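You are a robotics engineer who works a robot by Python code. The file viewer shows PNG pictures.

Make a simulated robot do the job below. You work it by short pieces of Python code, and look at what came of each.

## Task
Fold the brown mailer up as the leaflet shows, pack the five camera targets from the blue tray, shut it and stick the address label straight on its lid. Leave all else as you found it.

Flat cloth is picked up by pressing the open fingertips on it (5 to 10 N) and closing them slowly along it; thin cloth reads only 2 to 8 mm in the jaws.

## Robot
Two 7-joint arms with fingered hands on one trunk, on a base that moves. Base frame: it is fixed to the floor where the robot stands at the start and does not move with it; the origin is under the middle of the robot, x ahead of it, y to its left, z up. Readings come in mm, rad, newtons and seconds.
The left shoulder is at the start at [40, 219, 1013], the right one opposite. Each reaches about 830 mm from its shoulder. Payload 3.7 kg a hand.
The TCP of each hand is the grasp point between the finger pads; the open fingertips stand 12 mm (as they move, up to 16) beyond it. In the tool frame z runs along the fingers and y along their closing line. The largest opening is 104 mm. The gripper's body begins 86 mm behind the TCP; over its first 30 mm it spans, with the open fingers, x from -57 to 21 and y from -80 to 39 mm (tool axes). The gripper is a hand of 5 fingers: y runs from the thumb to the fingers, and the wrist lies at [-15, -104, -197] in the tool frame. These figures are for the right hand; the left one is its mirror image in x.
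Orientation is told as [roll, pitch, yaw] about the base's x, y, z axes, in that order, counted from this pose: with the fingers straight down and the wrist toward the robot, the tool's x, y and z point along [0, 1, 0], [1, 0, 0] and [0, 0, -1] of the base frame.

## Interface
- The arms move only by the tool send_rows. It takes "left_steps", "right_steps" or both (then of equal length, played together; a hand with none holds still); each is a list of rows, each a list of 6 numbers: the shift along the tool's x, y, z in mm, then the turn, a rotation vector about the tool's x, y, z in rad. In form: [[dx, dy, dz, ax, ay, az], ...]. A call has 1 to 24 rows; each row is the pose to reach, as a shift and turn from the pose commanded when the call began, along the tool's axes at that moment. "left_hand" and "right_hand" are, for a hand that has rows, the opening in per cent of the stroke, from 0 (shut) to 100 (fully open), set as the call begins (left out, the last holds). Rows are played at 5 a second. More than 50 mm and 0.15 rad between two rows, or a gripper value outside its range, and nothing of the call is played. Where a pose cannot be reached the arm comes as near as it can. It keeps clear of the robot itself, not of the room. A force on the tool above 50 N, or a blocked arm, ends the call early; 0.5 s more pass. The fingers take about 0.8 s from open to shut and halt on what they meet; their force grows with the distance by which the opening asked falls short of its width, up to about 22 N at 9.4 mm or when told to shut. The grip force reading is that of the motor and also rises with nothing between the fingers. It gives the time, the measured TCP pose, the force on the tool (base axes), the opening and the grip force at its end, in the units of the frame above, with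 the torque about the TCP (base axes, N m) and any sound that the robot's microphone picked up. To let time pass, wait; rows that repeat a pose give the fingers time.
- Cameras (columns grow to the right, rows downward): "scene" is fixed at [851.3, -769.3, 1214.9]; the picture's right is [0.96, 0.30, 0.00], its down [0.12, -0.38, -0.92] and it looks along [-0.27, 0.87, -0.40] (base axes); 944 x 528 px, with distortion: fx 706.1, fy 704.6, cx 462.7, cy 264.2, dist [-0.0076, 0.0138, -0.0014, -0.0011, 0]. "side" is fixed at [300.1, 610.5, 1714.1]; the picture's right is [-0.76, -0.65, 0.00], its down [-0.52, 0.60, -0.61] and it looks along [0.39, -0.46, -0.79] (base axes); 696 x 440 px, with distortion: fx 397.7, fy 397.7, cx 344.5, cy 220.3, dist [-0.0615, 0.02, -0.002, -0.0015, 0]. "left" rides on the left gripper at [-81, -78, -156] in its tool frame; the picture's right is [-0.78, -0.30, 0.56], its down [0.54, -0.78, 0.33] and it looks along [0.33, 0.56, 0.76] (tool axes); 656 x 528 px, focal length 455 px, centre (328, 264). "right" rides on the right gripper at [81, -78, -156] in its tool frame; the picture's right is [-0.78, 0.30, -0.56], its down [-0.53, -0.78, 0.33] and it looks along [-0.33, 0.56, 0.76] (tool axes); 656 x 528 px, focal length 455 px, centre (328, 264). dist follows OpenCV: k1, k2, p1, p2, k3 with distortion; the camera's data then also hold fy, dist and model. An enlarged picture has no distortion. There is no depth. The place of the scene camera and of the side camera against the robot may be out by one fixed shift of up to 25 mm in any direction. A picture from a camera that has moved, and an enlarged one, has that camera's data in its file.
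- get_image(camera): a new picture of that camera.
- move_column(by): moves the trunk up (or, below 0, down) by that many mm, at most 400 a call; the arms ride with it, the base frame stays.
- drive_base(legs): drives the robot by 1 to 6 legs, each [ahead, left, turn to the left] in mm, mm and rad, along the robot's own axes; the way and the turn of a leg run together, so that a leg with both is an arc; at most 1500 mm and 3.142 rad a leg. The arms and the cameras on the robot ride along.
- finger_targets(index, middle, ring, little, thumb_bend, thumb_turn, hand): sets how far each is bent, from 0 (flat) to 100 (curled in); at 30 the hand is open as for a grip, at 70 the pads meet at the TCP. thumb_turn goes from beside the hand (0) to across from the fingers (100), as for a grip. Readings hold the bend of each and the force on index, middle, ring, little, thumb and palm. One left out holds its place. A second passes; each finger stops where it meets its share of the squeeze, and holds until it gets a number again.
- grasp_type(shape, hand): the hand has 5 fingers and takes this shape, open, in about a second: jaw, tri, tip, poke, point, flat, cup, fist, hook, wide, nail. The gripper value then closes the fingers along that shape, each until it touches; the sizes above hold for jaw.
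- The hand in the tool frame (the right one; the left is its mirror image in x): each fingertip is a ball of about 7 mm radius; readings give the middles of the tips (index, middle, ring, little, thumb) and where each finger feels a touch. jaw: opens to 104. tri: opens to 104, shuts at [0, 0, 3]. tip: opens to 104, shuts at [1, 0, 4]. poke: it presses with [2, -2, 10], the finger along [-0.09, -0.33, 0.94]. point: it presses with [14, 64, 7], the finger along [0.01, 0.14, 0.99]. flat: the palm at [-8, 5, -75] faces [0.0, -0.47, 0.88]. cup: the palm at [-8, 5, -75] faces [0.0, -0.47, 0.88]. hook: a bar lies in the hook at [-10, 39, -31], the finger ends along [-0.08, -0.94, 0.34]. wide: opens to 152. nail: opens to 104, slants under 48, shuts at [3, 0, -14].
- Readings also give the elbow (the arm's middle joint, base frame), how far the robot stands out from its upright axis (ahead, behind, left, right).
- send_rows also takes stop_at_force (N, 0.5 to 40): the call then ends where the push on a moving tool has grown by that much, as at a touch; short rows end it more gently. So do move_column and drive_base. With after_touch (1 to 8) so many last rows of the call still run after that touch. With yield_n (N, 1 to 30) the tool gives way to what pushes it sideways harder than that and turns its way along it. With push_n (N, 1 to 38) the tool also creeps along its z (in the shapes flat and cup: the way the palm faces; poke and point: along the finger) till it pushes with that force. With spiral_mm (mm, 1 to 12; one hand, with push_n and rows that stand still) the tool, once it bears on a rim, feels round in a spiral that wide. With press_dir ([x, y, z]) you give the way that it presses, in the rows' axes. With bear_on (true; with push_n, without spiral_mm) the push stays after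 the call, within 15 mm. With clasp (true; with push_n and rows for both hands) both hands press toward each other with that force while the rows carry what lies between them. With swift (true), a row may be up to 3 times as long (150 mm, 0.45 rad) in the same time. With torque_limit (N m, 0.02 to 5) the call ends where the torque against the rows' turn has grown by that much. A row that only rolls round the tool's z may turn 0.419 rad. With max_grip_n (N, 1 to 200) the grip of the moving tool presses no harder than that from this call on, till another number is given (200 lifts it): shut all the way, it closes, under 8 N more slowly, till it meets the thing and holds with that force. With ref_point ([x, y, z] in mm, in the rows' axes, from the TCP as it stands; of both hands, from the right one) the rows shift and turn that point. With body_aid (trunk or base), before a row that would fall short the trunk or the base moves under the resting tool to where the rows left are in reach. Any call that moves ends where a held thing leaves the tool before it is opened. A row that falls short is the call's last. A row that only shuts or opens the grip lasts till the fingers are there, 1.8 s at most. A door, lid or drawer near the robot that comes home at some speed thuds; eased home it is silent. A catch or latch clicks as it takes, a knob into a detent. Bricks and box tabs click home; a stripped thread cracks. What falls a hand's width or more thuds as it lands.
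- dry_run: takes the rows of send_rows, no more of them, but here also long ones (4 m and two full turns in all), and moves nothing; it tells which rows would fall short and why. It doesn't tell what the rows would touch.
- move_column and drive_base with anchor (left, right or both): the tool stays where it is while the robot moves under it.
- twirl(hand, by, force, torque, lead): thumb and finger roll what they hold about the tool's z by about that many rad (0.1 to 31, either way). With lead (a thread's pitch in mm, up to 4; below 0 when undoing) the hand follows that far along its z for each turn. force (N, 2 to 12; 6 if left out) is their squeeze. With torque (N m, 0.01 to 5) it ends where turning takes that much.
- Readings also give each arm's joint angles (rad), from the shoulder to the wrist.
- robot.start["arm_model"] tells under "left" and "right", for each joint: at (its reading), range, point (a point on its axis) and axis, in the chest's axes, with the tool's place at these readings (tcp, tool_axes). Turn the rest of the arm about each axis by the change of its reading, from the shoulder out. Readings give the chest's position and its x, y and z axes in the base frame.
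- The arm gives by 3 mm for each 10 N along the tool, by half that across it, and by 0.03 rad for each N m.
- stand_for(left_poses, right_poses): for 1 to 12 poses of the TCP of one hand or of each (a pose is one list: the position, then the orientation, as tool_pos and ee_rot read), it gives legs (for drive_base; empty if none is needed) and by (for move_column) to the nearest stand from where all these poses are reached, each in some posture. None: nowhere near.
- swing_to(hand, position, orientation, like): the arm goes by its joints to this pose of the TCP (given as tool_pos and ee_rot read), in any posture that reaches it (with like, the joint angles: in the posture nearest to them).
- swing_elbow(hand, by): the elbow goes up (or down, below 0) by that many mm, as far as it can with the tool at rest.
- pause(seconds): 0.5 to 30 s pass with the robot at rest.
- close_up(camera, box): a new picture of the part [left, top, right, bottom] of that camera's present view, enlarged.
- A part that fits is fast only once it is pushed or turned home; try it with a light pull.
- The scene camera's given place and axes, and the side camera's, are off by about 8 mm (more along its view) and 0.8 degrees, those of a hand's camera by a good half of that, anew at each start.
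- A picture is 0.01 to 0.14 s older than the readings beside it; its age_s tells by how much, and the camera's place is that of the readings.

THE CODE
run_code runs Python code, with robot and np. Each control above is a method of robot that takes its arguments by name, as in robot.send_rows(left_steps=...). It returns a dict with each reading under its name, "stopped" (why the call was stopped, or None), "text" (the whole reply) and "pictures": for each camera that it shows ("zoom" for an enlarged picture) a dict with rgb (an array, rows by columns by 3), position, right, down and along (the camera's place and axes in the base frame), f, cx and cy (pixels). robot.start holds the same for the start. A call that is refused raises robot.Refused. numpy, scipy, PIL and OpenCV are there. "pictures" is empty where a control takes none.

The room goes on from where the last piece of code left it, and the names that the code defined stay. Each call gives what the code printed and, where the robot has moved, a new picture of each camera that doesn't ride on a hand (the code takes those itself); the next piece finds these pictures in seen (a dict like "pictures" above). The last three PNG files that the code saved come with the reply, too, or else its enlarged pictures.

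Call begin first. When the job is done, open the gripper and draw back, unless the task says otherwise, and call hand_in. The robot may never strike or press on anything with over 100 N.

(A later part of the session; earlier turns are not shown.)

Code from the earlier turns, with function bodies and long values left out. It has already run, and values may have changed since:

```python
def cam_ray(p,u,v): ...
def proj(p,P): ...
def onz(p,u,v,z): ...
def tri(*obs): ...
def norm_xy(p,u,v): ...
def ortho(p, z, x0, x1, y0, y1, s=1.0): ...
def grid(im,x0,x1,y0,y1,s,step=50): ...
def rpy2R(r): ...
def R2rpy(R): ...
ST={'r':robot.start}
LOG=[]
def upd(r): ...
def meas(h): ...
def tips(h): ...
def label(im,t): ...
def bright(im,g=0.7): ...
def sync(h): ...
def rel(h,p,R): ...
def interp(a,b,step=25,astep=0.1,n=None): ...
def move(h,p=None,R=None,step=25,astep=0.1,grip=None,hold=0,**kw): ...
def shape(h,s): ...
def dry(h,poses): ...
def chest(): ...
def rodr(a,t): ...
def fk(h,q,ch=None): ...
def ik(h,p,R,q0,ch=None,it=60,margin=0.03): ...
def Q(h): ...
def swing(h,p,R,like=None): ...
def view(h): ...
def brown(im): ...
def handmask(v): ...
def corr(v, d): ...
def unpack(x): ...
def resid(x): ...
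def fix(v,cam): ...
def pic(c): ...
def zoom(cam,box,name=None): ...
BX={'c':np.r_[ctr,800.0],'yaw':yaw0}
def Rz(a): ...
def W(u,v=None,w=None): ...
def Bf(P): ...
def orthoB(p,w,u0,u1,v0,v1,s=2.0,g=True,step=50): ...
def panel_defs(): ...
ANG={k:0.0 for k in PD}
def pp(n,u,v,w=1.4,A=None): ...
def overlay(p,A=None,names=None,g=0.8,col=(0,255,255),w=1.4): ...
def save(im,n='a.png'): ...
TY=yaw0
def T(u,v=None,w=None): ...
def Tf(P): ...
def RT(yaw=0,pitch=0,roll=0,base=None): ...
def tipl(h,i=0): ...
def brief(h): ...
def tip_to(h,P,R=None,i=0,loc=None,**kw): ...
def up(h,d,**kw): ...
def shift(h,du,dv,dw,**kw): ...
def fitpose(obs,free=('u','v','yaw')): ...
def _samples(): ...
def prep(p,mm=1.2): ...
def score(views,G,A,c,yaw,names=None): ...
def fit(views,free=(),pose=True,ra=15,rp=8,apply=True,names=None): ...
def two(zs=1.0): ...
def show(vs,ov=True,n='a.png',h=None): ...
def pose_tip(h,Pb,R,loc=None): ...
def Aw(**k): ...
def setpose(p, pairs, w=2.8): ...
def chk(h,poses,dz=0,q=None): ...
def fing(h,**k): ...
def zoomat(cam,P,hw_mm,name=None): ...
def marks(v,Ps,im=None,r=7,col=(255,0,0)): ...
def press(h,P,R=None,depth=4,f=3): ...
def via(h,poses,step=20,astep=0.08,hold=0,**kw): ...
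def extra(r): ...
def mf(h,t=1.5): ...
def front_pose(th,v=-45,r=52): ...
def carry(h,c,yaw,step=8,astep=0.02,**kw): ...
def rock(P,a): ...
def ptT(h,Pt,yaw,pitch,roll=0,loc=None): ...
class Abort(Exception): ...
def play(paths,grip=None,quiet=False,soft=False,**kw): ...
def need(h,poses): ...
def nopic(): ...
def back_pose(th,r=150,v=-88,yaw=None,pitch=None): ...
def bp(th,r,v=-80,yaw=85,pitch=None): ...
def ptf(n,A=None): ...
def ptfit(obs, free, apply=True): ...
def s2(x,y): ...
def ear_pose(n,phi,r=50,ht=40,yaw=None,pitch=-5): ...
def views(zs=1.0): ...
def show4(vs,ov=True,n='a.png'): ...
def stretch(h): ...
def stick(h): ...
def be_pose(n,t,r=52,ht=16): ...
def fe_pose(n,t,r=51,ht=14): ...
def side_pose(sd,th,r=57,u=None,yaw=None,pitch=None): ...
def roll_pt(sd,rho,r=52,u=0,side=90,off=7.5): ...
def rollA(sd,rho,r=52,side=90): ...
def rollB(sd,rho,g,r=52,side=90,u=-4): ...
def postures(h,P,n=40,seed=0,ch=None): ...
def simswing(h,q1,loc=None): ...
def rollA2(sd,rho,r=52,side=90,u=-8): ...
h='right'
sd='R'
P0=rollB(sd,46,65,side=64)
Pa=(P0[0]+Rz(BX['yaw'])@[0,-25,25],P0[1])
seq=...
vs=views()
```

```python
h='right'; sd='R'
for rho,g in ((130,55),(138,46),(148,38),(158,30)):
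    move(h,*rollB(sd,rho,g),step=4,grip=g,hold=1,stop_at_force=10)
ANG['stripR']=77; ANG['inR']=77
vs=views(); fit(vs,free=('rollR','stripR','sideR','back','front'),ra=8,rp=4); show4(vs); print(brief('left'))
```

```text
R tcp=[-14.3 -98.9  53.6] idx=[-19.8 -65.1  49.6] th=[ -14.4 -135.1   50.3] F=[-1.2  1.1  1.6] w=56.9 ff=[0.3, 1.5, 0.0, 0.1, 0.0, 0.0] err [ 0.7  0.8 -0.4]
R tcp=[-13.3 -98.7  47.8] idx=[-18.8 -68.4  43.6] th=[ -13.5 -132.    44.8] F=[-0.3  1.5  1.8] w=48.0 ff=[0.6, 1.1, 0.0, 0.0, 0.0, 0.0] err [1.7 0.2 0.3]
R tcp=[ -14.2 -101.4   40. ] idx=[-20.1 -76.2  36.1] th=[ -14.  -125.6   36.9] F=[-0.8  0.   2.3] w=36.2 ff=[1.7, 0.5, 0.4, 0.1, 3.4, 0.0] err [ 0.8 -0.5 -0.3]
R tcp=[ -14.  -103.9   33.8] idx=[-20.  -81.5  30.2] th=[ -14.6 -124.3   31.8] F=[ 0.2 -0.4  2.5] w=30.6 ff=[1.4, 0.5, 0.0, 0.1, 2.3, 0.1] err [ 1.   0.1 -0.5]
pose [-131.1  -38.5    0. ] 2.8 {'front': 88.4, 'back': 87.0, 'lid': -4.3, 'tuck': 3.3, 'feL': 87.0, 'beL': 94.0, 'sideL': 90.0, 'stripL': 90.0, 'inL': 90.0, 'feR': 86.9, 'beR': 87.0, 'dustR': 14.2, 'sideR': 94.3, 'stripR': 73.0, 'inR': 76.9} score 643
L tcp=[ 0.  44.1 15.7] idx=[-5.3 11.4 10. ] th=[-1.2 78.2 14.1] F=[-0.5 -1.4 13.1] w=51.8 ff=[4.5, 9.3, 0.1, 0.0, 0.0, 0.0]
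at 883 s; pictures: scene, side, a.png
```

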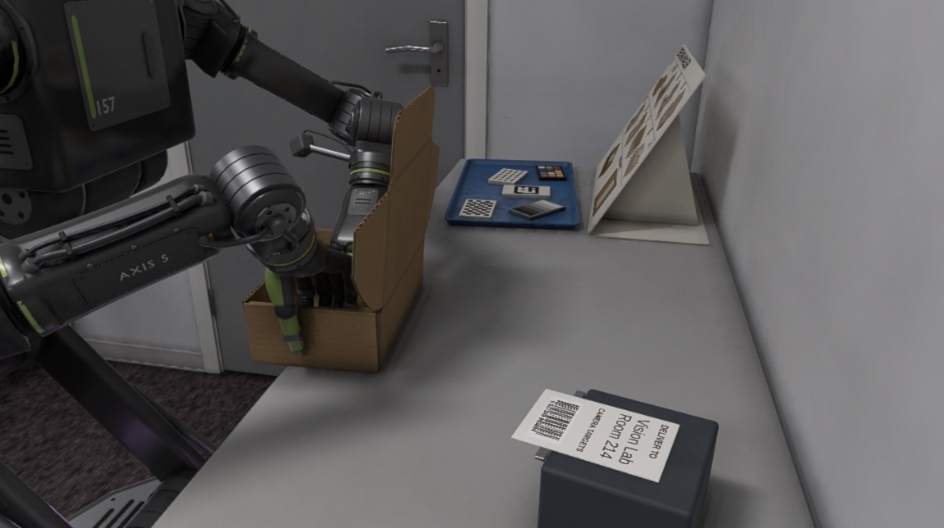

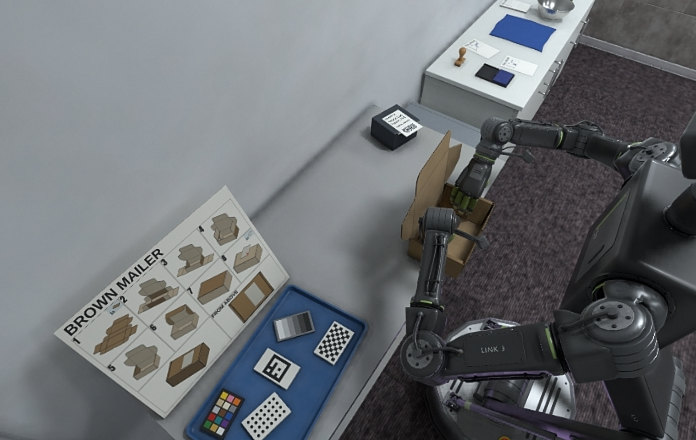

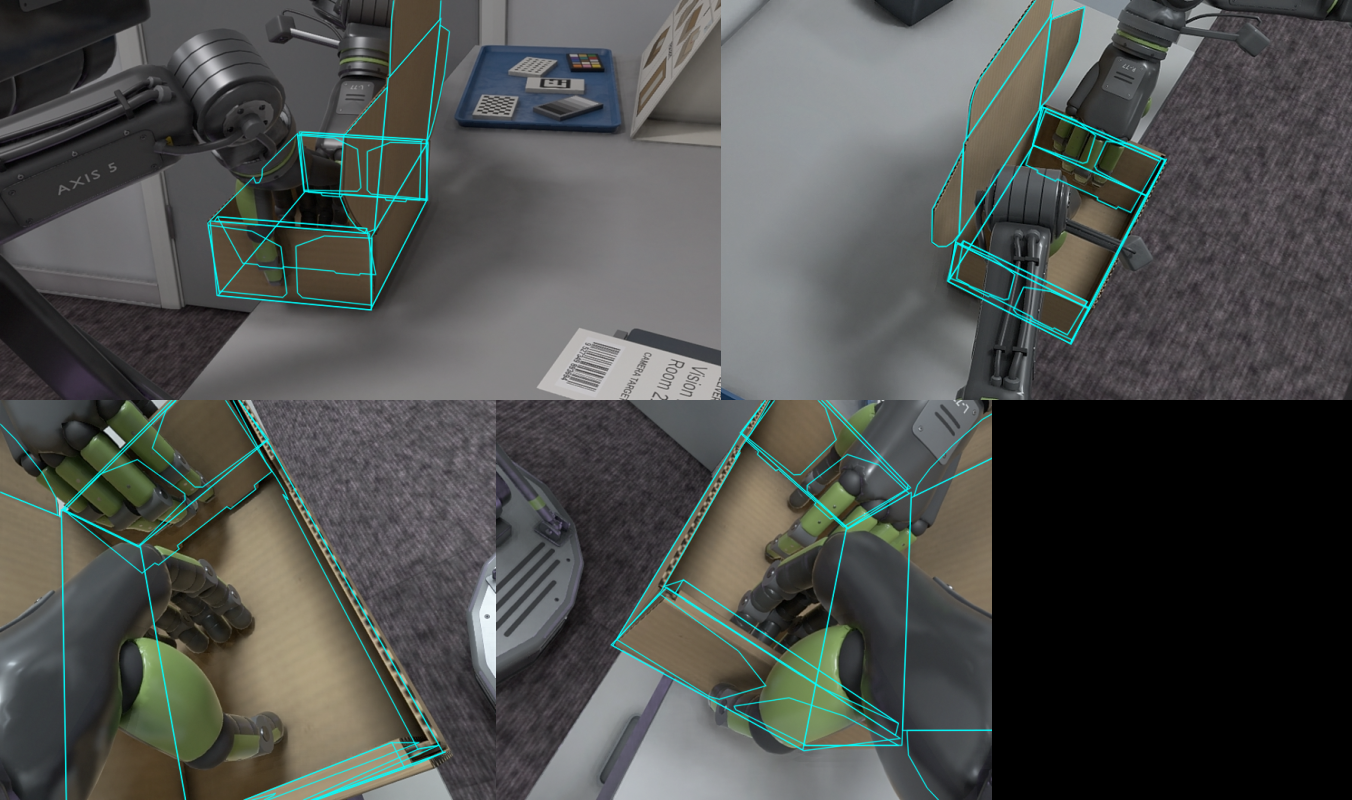

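```python
h='right'; R=RT(90,0)
for v,w,g in ((-107,32,22),(-109.5,32,14),(-111,33,8),(-111.5,33,0)):
    move(h,W(-15,v,w),R,step=2,grip=g,hold=2,stop_at_force=14)
print(ST['r']['text'][:900])
ANG['stripR']=87; ANG['inR']=87; ANG['sideR']=90
vs=views(); fit(vs,free=('rollR','sideR'),ra=6,rp=4); show4(vs); print(brief('left'))
```

```text
R tcp=[ -13.  -105.7   32.9] idx=[-18.8 -87.1  29.3] th=[ -13.4 -122.7   31.2] F=[ 1.1 -1.7  2.8] w=24.8 ff=[2.5, 0.9, 0.1, 0.0, 4.9, 0.1] err [2.  1.3 0.9]
R tcp=[ -14.8 -107.3   32.5] idx=[-20.8 -89.2  28.2] th=[ -14.9 -121.7   30.6] F=[1.4 3.4 2.4] w=21.6 ff=[10.0, 5.3, 2.0, 0.0, 14.3, 0.0] err [0.2 2.2 0.5]
R tcp=[ -13.8 -110.    33.4] idx=[-21.  -91.6  29. ] th=[ -14.8 -122.8   31.5] F=[2.4 2.9 0.5] w=20.5 ff=[11.4, 5.7, 2.1, 0.7, 16.3, 0.1] err [1.2 1.  0.4]
R tcp=[ -13.8 -110.4   33.2] idx=[-20.8 -93.9  29.3] th=[ -14.8 -123.2   31.3] F=[3.2 1.9 1.7] w=19.7 ff=[10.8, 5.1, 1.9, 0.8, 15.9, 0.0] err [1.2 1.1 0.2]
time_s: 887.9
left_tool_pos: [477.7, -43.1, 815.7]
left_ee_rot: [-0.002, 0.037, -1.389]
left_wrist_force: [-0.7, -1.5, 13.6]
left_mean force: [-1.46, -1.92, 13.77]
left_wrist_torque: [-0.42, -0.09, -0.03]
left_grip_width: 51.4
left_grasp_force: 0.1
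left_shape: jaw
left_bend: [50.0, 50.0, 50.0, 50.0, 51.0, 100.0]
left_finger forces: [4.5, 9.3, 0.0, 0.0, 0.0, 0.0]
left_fingertips: [[-6.4, 32.7, 4.4], [11.4, 32.5, 3.7], [27.0, 33.6, -0.1], [42.7, 36.0, -11.8], [0.0, -34.0, 2.9]]
left_touch: [[-9.9, 35.0, 11.8], [9.0, 32.5, 10.9], -, -, -]
left_joint angles: [0.909, 0.483, -1.147, 1.869, 1.208, -1.21, -0.304]
left_elbow: [330.0, 301.5, 963.0]
right_tool_pos: [486.8, -198.0, 833.2]
right_ee_rot: [0.001, -0.007, 1.724]
right_wrist_force: [2.9, 2.4, 1.7]
right_mean force: [2.39, 3.48, 1.46]
right_wrist_torque: [0.06, -0.01, 0.06]
right_grip_width: 19.7
right_grasp_force: 22.2
right_shape: jaw
r
pose [-130.9  -38.2    0. ] 2.8 {'front': 88.4, 'back': 87.0, 'lid': -4.3, 'tuck': 3.3, 'feL': 87.0, 'beL': 94.0, 'sideL': 90.0, 'stripL': 90.0, 'inL': 90.0, 'feR': 86.9, 'beR': 87.0, 'dustR': 14.2, 'sideR': 96.4, 'stripR': 84.5, 'inR': 84.5} score 654
L tcp=[-0.2 43.9 15.7] idx=[-5.5 11.1 10.1] th=[-1.4 77.9 14.1] F=[-0.9 -1.4 13.6] w=51.4 ff=[4.5, 9.3, 0.0, 0.0, 0.0, 0.0]
at 889 s; pictures: scene, side, a.png
```

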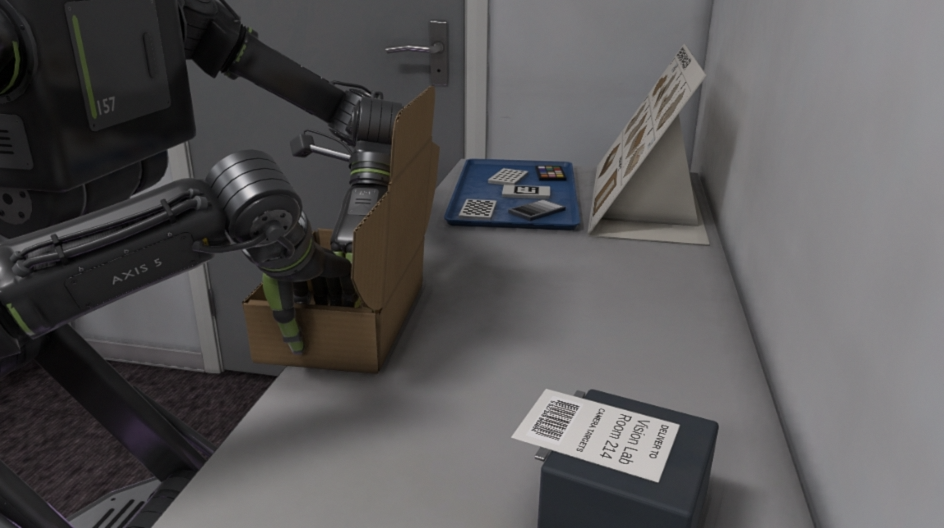

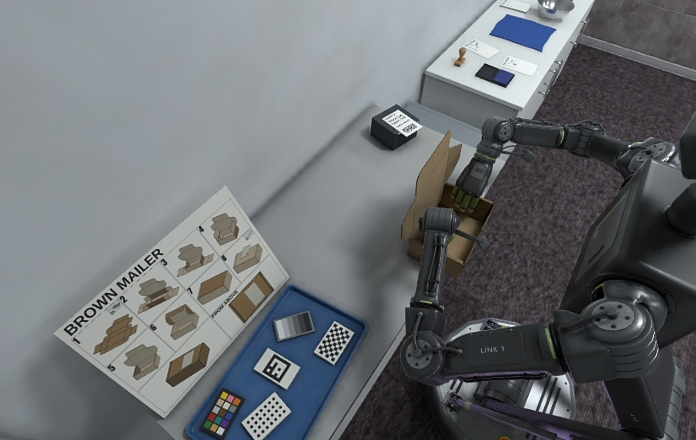

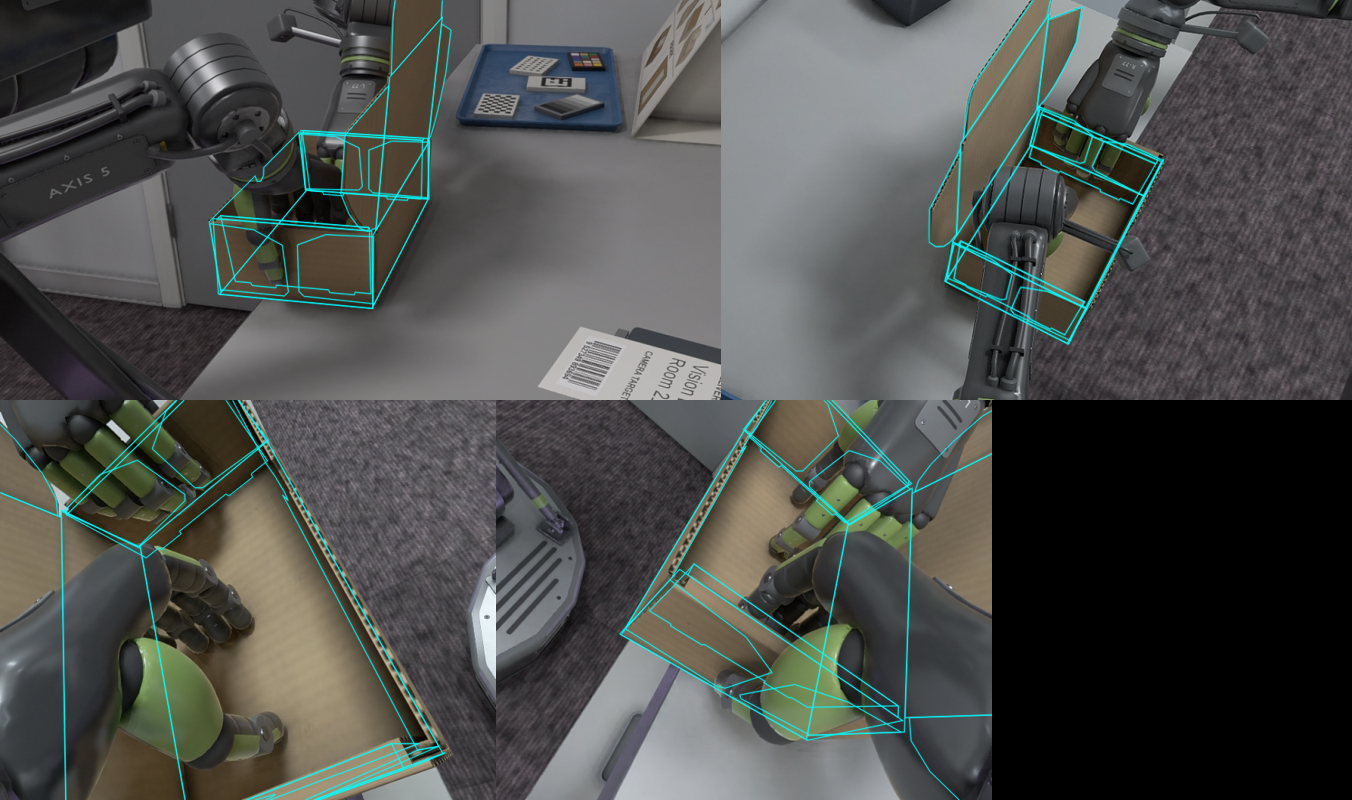

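```python
h='right'; R=RT(90,0)
for v,w in ((-111.5,35),(-112,37),(-112,39),(-112,41)):
    move(h,W(-15,v,w),R,step=1,hold=4,stop_at_force=14)
    if ST['r']['right_grip_width']<12: break
vs=views(); show4(vs,ov=False); print(brief('left'))
```

```text
R tcp=[ -13.7 -113.5   32.5] idx=[ -21.3 -101.8   29.6] th=[ -14.9 -122.1   30.7] F=[ 0.3 -2.3  0.6] w=13.1 ff=[7.9, 3.7, 0.4, 0.0, 14.7, 0.0] err [ 1.3 -2.  -2.5]
R tcp=[ -15.3 -112.    35.1] idx=[ -20.3 -102.    31.3] th=[ -15.2 -120.5   33.1] F=[ 0.6 -2.8 -0.2] w=9.0 ff=[9.2, 3.8, 0.4, 0.0, 16.2, 0.0] err [-0.3 -0.  -1.9]
L tcp=[-0.7 44.9 15.8] idx=[-5.1 11.8 10.4] th=[-1.9 79.  14.2] F=[-1.7  1.6 14.6] w=51.7 ff=[8.2, 6.5, 0.0, 0.0, 0.1, 0.0]
at 892 s; pictures: scene, side, a.png
```

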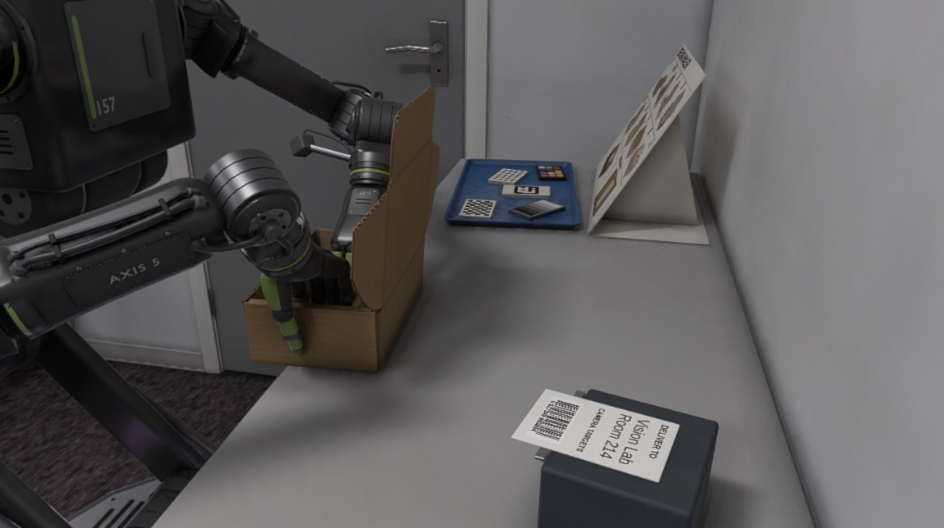

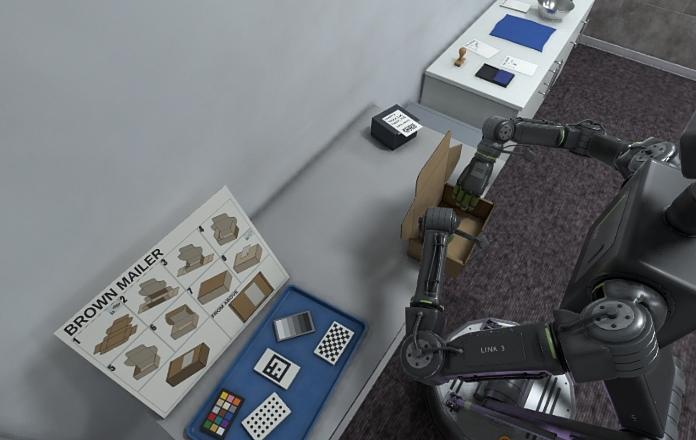

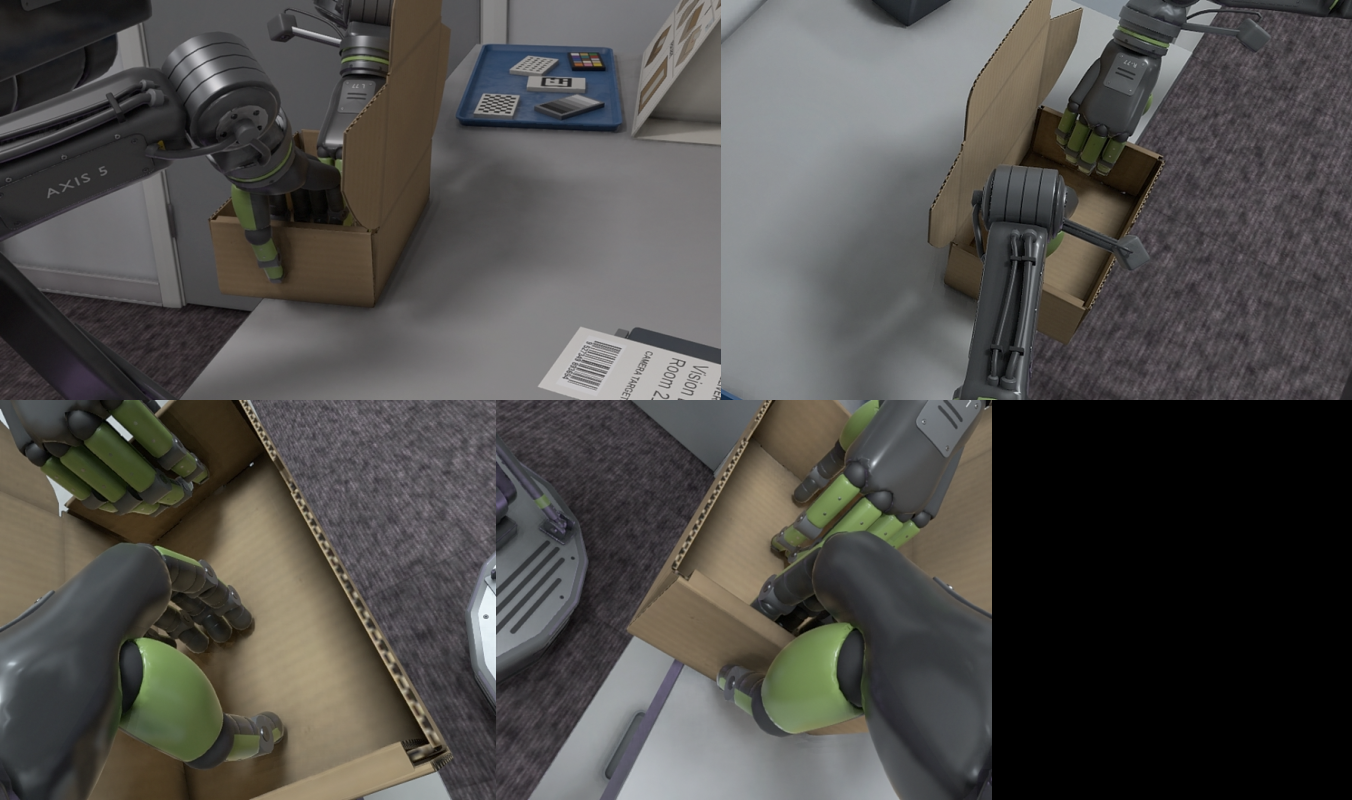

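```python
h='right'; R=RT(90,0)
for w in (33,30,28,32):
    move(h,W(-15,-111.5,w),R,step=1,hold=3,stop_at_force=16)
for g in (20,40):
    move(h,grip=g,hold=3)
ANG.update(sideR=90,stripR=90,inR=90)
vs=views(); fit(vs,free=('rollR','sideR','back','lid','front'),ra=5,rp=4); show4(vs,ov=False); print(brief('left'))
print([ (l.get('time_s'),[x for x in l['text'].split('\n') if 'sound' in x or 'click' in x]) for l in LOG[-12:]])
```

```text
R tcp=[ -15.1 -112.    34.6] idx=[ -19.7 -101.3   31. ] th=[ -15.6 -119.4   32.6] F=[-0.4 -2.1 -0.3] w=8.9 ff=[9.7, 4.3, 1.2, 0.1, 16.9, 0.0] err [-0.1 -0.5  1.6]
R tcp=[ -14.6 -111.7   33.6] idx=[ -19.3 -101.    30. ] th=[ -14.6 -120.6   31.3] F=[-1.3 -3.1  4.3] w=8.1 ff=[10.0, 4.3, 1.0, 0.0, 18.5, 0.1] err [ 0.4 -0.2  3.6]
R tcp=[ -14.6 -111.7   33.2] idx=[ -19.3 -101.    29.5] th=[ -14.6 -120.6   30.9] F=[-1.5 -3.3  8.9] w=8.4 ff=[10.3, 4.7, 1.1, 0.1, 19.3, 0.1] err [ 0.4 -0.2  5.2]
R tcp=[ -13.9 -112.8   33. ] idx=[ -20.8 -103.5   30.1] th=[ -13.9 -121.7   30.7] F=[-1.3 -1.6  2.1] w=8.4 ff=[10.5, 4.7, 1.2, 0.0, 18.3, 0.0] err [ 1.1 -1.3  1. ]
  >> heard: click, click
R tcp=[ -15.5 -111.9   32.3] idx=[-21.3 -94.9  29.1] th=[ -16.7 -129.3   29.2] F=[-0.7 -0.8  1.1] w=20.0 ff=[0.0, 0.0, 0.0, 0.1, 0.0, 0.0] err [-0.5 -0.4  0.3]
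R tcp=[ -15.4 -112.1   32.3] idx=[-21.  -84.7  28.3] th=[ -14.9 -141.2   29.7] F=[ 0.7  0.7 -0.3] w=40.7 ff=[0.0, 0.0, 0.0, 0.1, 0.0, 0.0] err [-0.4 -0.6  0.3]
pose [-129.8  -38.1    0. ] 2.8 {'front': 87.4, 'back': 87.7, 'lid': -4.6, 'tuck': 3.3, 'feL': 87.0, 'beL': 94.0, 'sideL': 90.0, 'stripL': 90.0, 'inL': 90.0, 'feR': 86.9, 'beR': 87.0, 'dustR': 14.2, 'sideR': 94.2, 'stripR': 92.5, 'inR': 92.5} score 711
L tcp=[-0.2 43.8 15.8] idx=[-4.7 11.  10.6] th=[-1.4 77.9 14.3] F=[-1.3 -2.1 13.9] w=51.5 ff=[5.8, 7.6, 0.0, 0.0, 0.1, 0.0]
[(884.5, []), (885.8, []), (886.7, []), (887.9, []), (890.4, []), (892.0, []), (894.0, []), (895.4, []), (896.8, []), (898.5, []), (900.2, ['heard: click, click']), (901.6, [])]
at 902 s; pictures: scene, side, a.png
```

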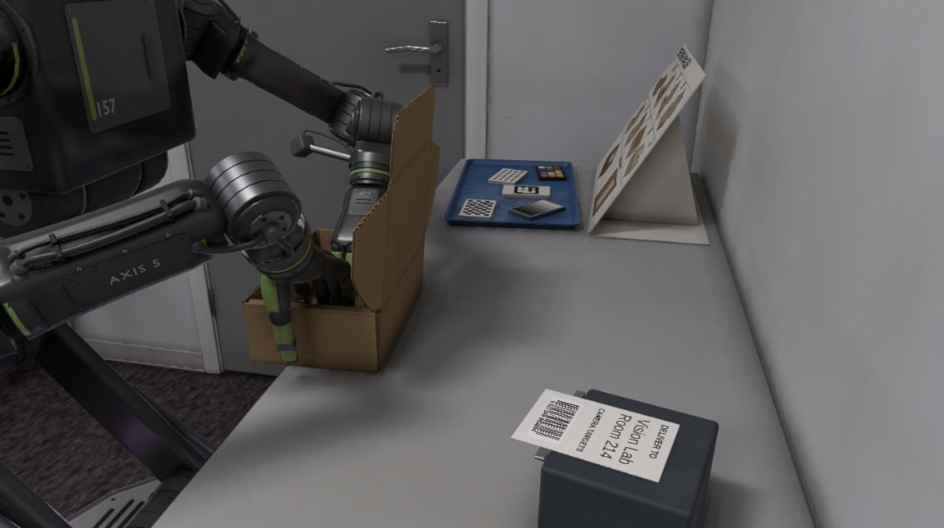

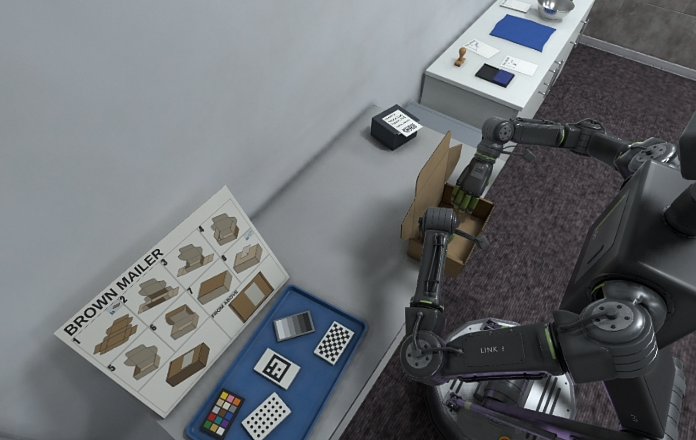

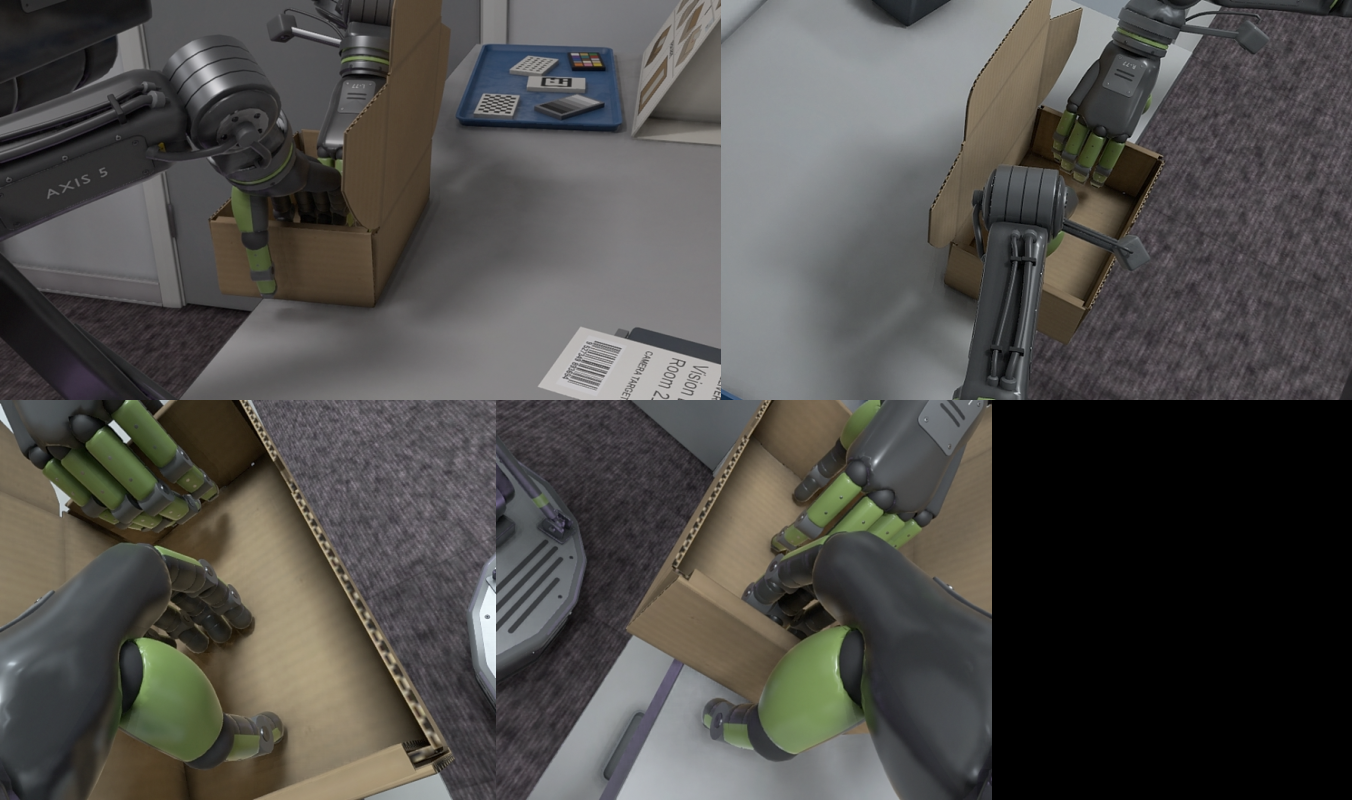

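```python
h='right'
move(h,W(-22,-112,60),step=6); move(h,W(-25,-112,115),step=10); move(h,W(-40,-170,170))
ANG.update(sideR=90,stripR=90,inR=90)
p=pic('left'); a=proj(p,W(0,-107,10))[0]; print(a)
z=zoom('left',[max(0,a[0]-150),max(0,a[1]-135),max(0,a[0]-150)+300,max(0,a[1]-135)+240])
z2=zoomat('side',W(0,-107,30),110)
show([z,z2],ov=False)
```

```text
R tcp=[ -19.5 -111.1   60.8] idx=[-25.1 -83.7  56.8] th=[ -19.1 -140.1   58.2] F=[-0.2 -0.2 -0.2] w=40.7 ff=[0.1, 0.0, 0.0, 0.1, 0.1, 0.0] err [2.5 0.9 0.8]
R tcp=[ -25.1 -112.5  115.6] idx=[-30.7 -85.1 111.6] th=[ -24.7 -141.6  113. ] F=[ 0.1 -0.5  0.7] w=40.7 ff=[0.0, 0.0, 0.0, 0.0, 0.0, 0.1] err [-0.1 -0.5  0.6]
R tcp=[ -39.2 -169.8  170.9] idx=[ -44.8 -142.4  166.9] th=[ -38.8 -198.9  168.3] F=[ 0.6 -1.  -0.5] w=40.7 ff=[0.0, 0.0, 0.0, 0.0, 0.1, 0.0] err [0.8 0.2 0.9]
[257.664 130.162]
at 906 s; pictures: scene, side, a.png
```

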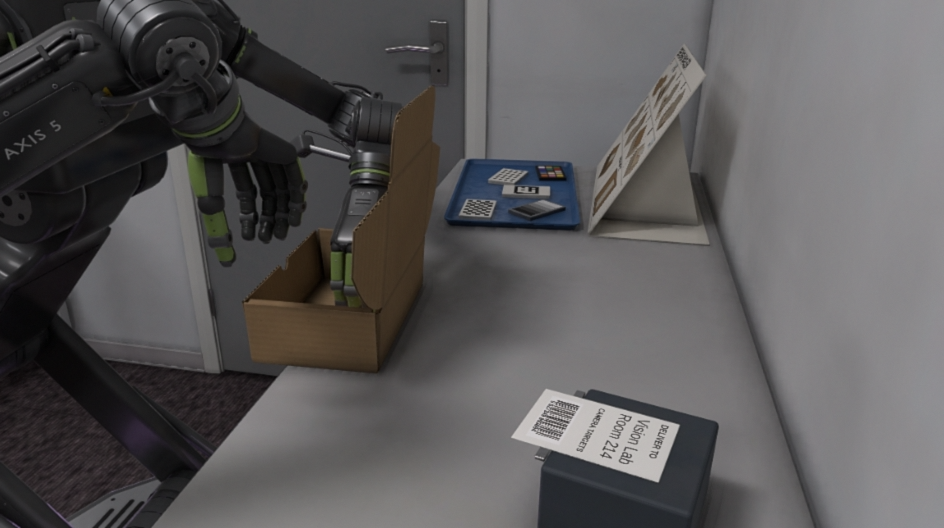

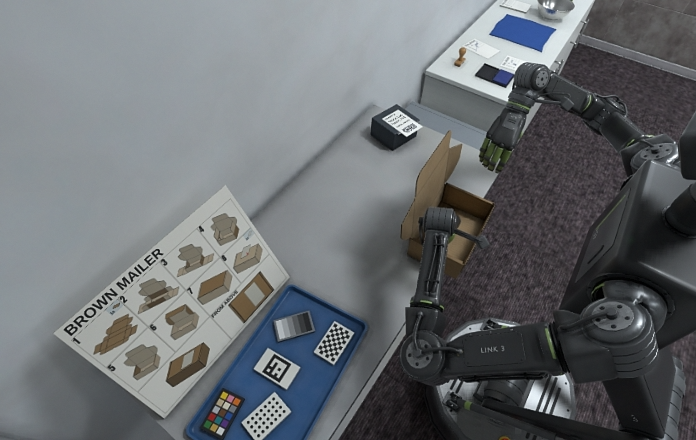

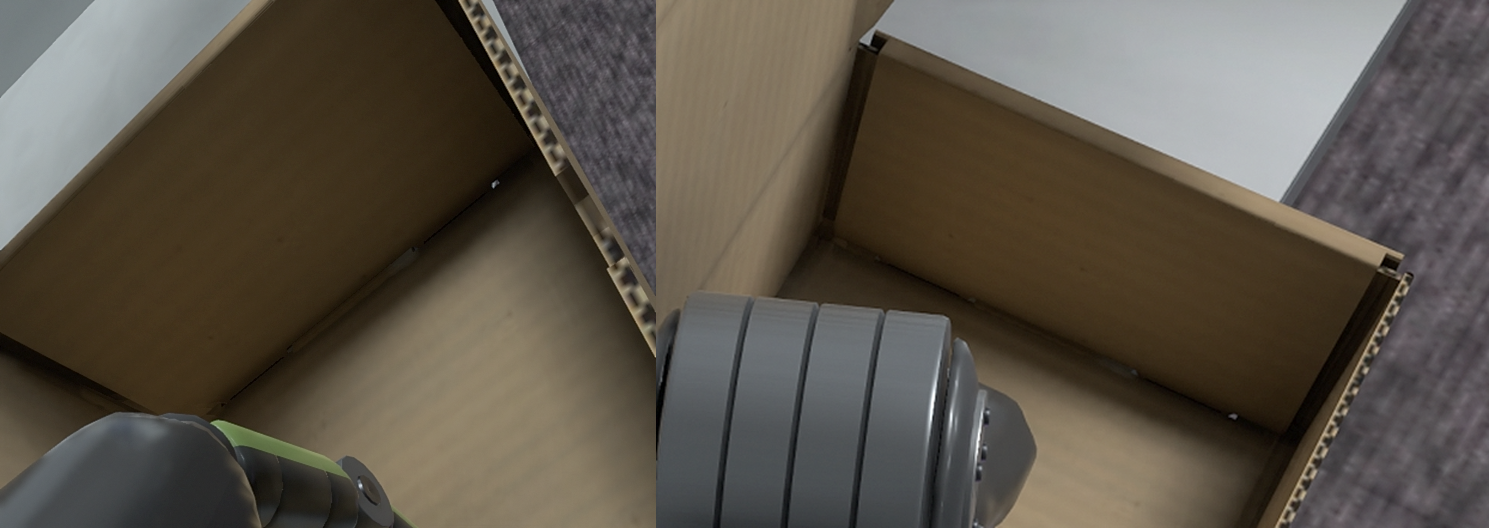

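```python
h='right'; R=RT(90,0)
vs=views(); fit(vs,free=('back','lid','front','dustR'),ra=5,rp=3)
via(h,[(W(-18,-112,115),R),(W(-18,-112,45),R)],step=12,stop_at_force=6,hold=1)
move(h,grip=0,hold=5,max_grip_n=14)
print(brief('right'))
h='left'
up(h,6,step=2); move(h,W(-10,43,60),step=10); move(h,W(-30,60,160),step=20); move(h,W(-40,200,200))
vs=views(); fit(vs,free=('back','lid','front','dustR'),ra=5,rp=4); show4(vs); print(brief('right'))
```

```text
pose [-130.5  -36.4    0. ] 2.8 {'front': 87.9, 'back': 87.5, 'lid': -4.6, 'tuck': 3.3, 'feL': 87.0, 'beL': 94.0, 'sideL': 90.0, 'stripL': 90.0, 'inL': 90.0, 'feR': 86.9, 'beR': 87.0, 'dustR': 13.8, 'sideR': 90.0, 'stripR': 90.0, 'inR': 90.0} score 775
R tcp=[ -17.9 -111.2   45. ] idx=[-23.5 -83.8  41. ] th=[ -17.4 -140.3   42.4] F=[ 0.4 -0.9  0.1] w=40.7 ff=[0.0, 0.0, 0.0, 0.0, 0.0, 0.0] err [0.1 0.8 0. ]
R tcp=[ -17.9 -111.3   45.1] idx=[ -21.9 -103.8   40.8] th=[ -17.5 -123.5   42.9] F=[-0.   0.5  0.1] w=6.2 ff=[6.0, 2.7, 1.6, 2.2, 11.9, 0.1] err [0.1 0.7 0.1]
R tcp=[ -17.9 -111.3   45.1] idx=[ -21.9 -103.8   40.8] th=[ -17.5 -123.5   42.9] F=[-0.   0.5  0.1] w=6.2 ff=[6.0, 2.7, 1.6, 2.2, 11.9, 0.1]
L tcp=[ 0.  43.  17.3] idx=[-4.4  8.9 12. ] th=[-1.2 77.1 16.1] F=[ 0.7 -2.   5.2] w=52.2 ff=[0.0, 6.0, 0.0, 0.0, 0.0, 0.1] err [ 0.2 -1.5  1.5]
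L tcp=[-9.8 42.6 60.1] idx=[-14.7   9.5  54.5] th=[-11.1  76.7  59.3] F=[-0.5 -0.3 -0.5] w=51.5 ff=[0.0, 0.0, 0.1, 0.0, 0.1, 0.0] err [ 0.2 -0.4  0.1]
L tcp=[-30.5  60.4 158.2] idx=[-35.3  27.3 152.7] th=[-31.7  94.5 157.4] F=[0.5 0.  0.1] w=51.5 ff=[0.0, 0.0, 0.1, 0.1, 0.1, 0.0] err [-0.5  0.4 -1.8]
L tcp=[-42.9 198.6 199.9] idx=[-47.8 165.5 194.4] th=[-44.2 232.7 199.1] F=[-0.2  0.   0.3] w=51.5 ff=[0.1, 0.0, 0.0, 0.0, 0.0, 0.1] err [-2.9 -1.4 -0.1]
pose [-123.1  -36.5    0. ] -1.0 {'front': 88.1, 'back': 87.6, 'lid': -4.3, 'tuck': 3.3, 'feL': 87.0, 'beL': 94.0, 'sideL': 90.0, 'stripL': 90.0, 'inL': 90.0, 'feR': 86.9, 'beR': 87.0, 'dustR': 14.6, 'sideR': 90.0, 'stripR': 90.0, 'inR': 90.0} score 772
R tcp=[ -16.7 -111.4   45. ] idx=[ -22.4 -103.7   41.6] th=[ -17.  -122.2   43.3] F=[-0.8  0.1 -0.1] w=5.8 ff=[7.8, 2.9, 0.8, 0.4, 11.9, 0.0]
at 922 s; pictures: scene, side, a.png
```

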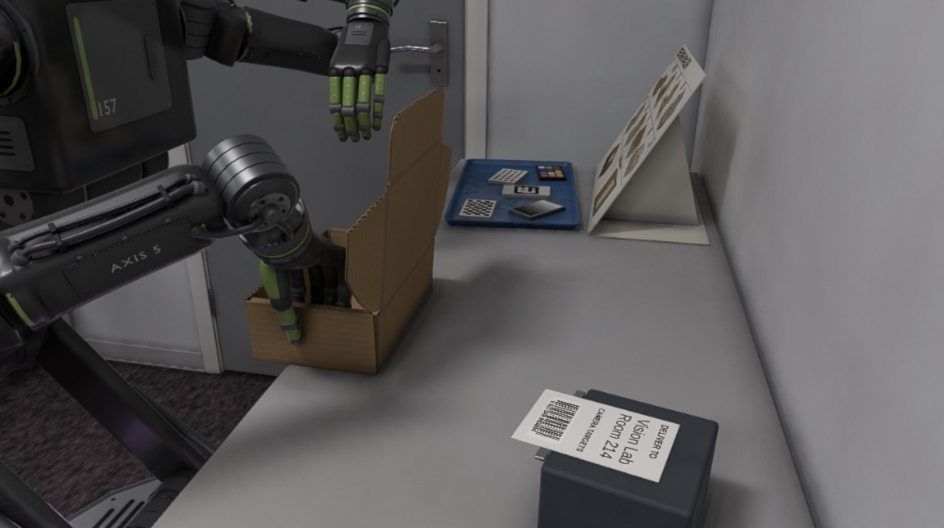

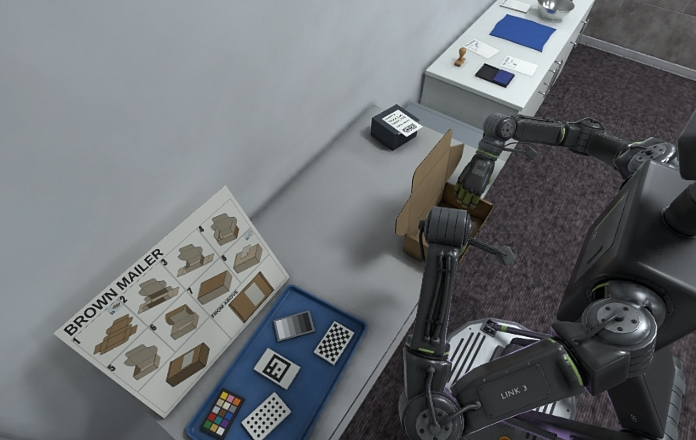

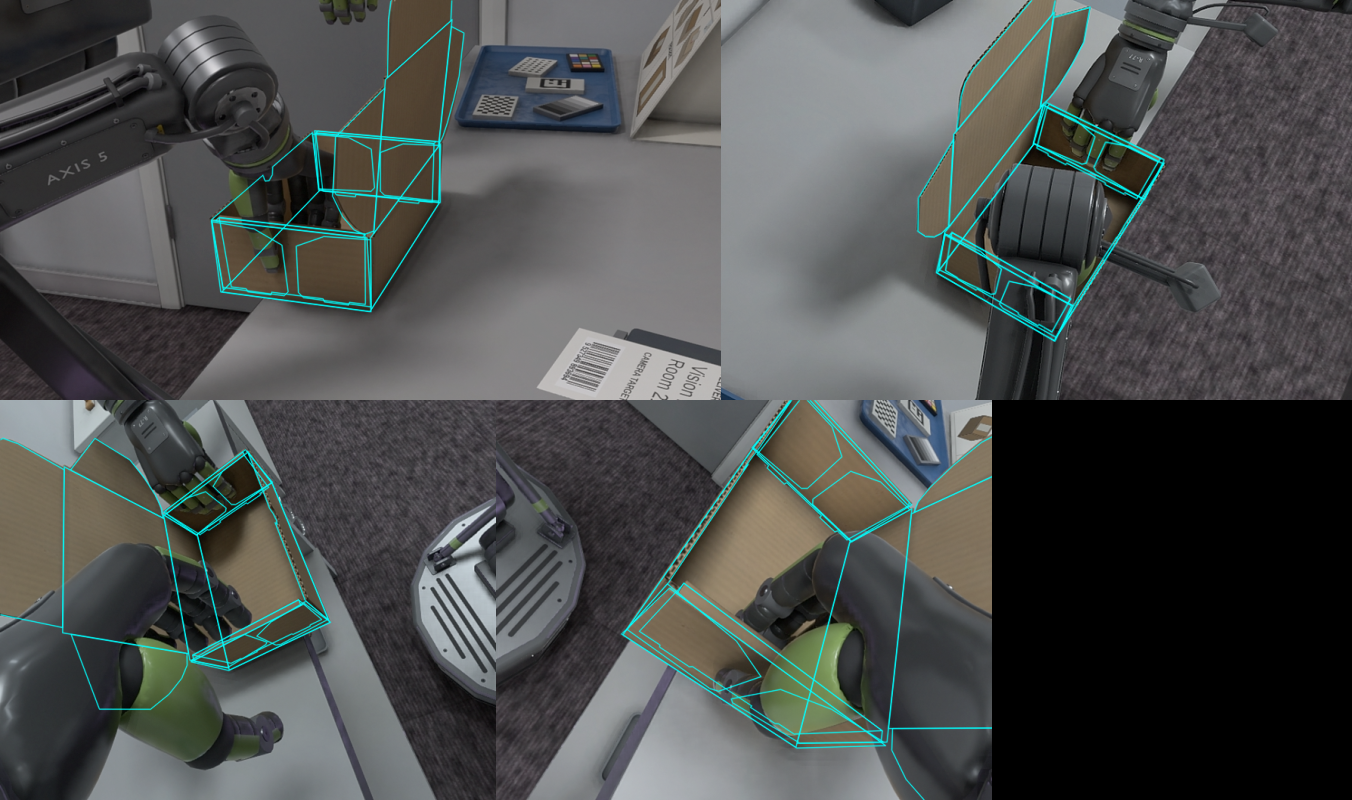

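```python
h='right'
carry(h,T(-45,20,0),TY+np.radians(1.0),step=6)
vs=views(); fit(vs,free=('back','lid','dustR'),ra=5,rp=12); show4(vs); print(brief('right'))
```

```text
R tcp=[ -16.8 -112.    45.4] idx=[ -22.3 -104.3   42. ] th=[ -15.4 -123.7   41.8] F=[-1.2  0.3 -0.6] w=5.8 ff=[8.0, 2.3, 0.8, 0.8, 11.6, 0.0] err [1.2 1.  0.4]
pose [-45.4  18.9   0. ] 0.8 {'front': 88.1, 'back': 87.9, 'lid': -4.5, 'tuck': 3.3, 'feL': 87.0, 'beL': 94.0, 'sideL': 90.0, 'stripL': 90.0, 'inL': 90.0, 'feR': 86.9, 'beR': 87.0, 'dustR': 13.2, 'sideR': 90.0, 'stripR': 90.0, 'inR': 90.0} score 698
R tcp=[ -16.  -110.9   45.4] idx=[ -21.6 -103.2   42. ] th=[ -14.5 -122.6   41.8] F=[-1.2  0.3 -0.6] w=5.8 ff=[8.0, 2.3, 0.8, 0.8, 11.6, 0.0]
at 926 s; pictures: scene, side, a.png
```

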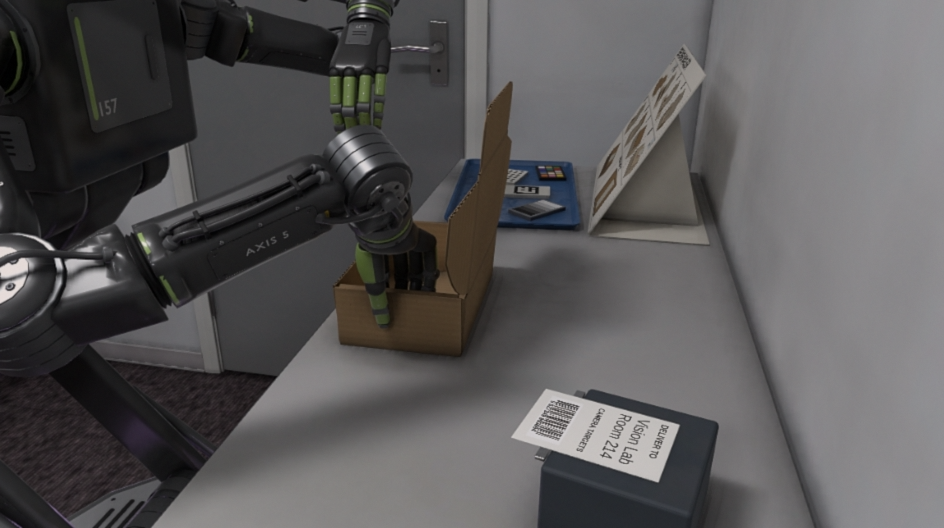

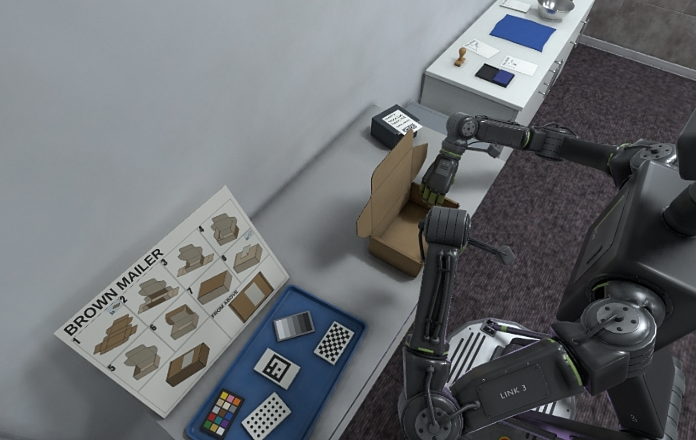

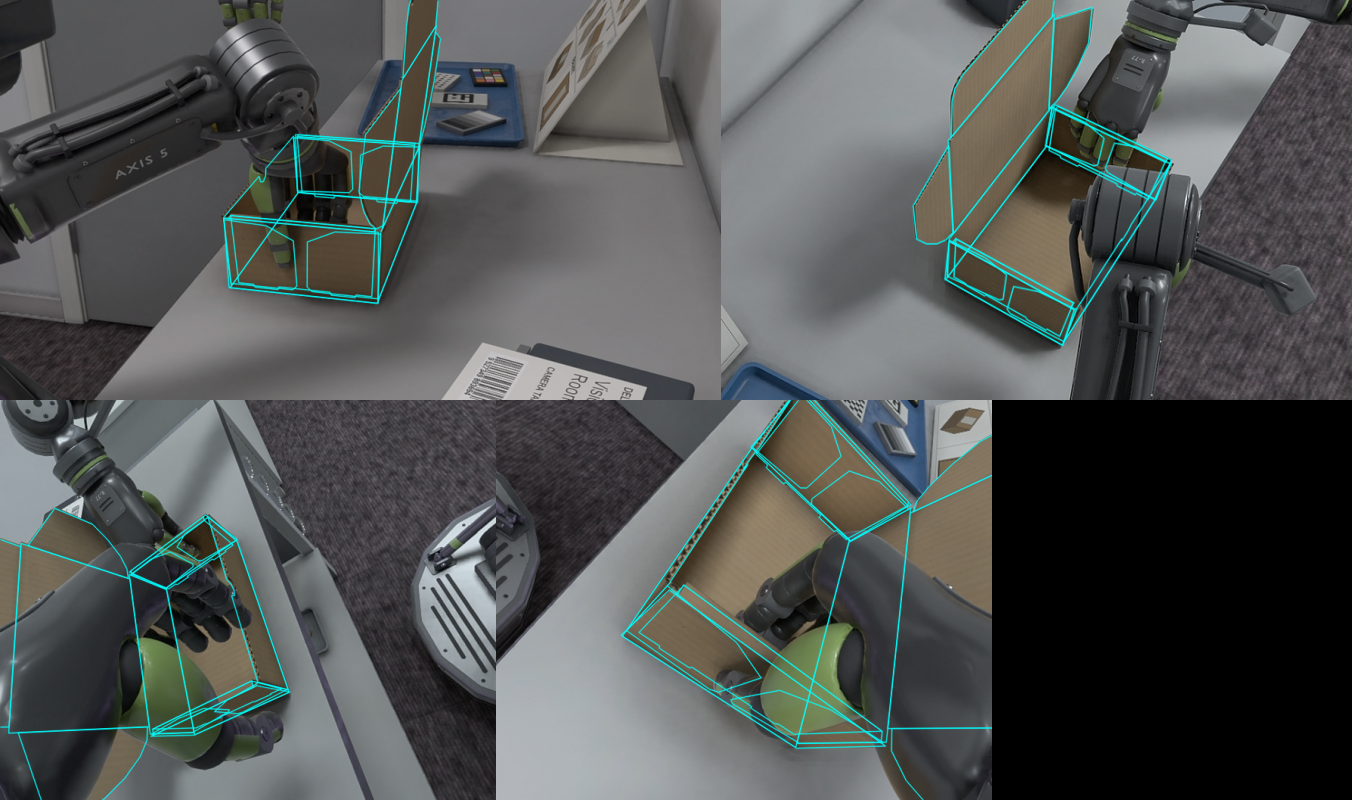

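```python
h='right'
move(h,grip=35,hold=4,max_grip_n=200)
move(h,W(-22,-112,115),RT(90,0),step=10); move(h,W(-80,-260,190),RT(70,0))
move('left',T(-100,260,210),RT(-60,0,base=TY))
r=upd(robot.drive_base(legs=[[0,130,0]])); print(extra(r)); sync('left'); sync('right')
print(Tf(chest()[0]), Tf(meas('left')[0]), Tf(meas('right')[0]))
z=zoomat('side',T(20,500,5),260); z2=zoomat('scene',T(20,500,5),200)
show([z,z2],ov=False)
```

```text
R tcp=[ -16.  -111.1   45.4] idx=[-24.1 -86.6  41.4] th=[ -14.8 -136.9   42.5] F=[0.  0.4 0.2] w=35.5 ff=[0.0, 0.0, 0.0, 0.1, 0.1, 0.0] err [1.2 0.8 0.4]
R tcp=[ -22.4 -111.8  114.5] idx=[-29.  -86.9 110.5] th=[ -22.7 -137.7  111.6] F=[-0.7 -0.2  0.7] w=35.5 ff=[0.0, 0.1, 0.0, 0.0, 0.0, 0.0] err [-0.4  0.2 -0.5]
R tcp=[ -79.4 -260.2  189.6] idx=[ -77.1 -234.5  185.6] th=[ -88.6 -284.4  186.7] F=[0.5 0.9 0.4] w=35.5 ff=[0.0, 0.0, 0.1, 0.0, 0.0, 0.0] err [ 0.6 -0.2 -0.4]
L tcp=[-52.5 240.6 209.6] idx=[-41.4 208.7 206. ] th=[-69.2 270.2 206.7] F=[ 0.2 -0.3 -0.5] w=51.5 ff=[0.0, 0.0, 0.0, 0.1, 0.0, 0.1] err [-1.3 -1.3 -0.4]

[-519.669  149.577  332.   ] [-102.248  393.336  209.1  ] [-122.055 -106.854  192.   ]
at 936 s; pictures: scene, side, a.png
```

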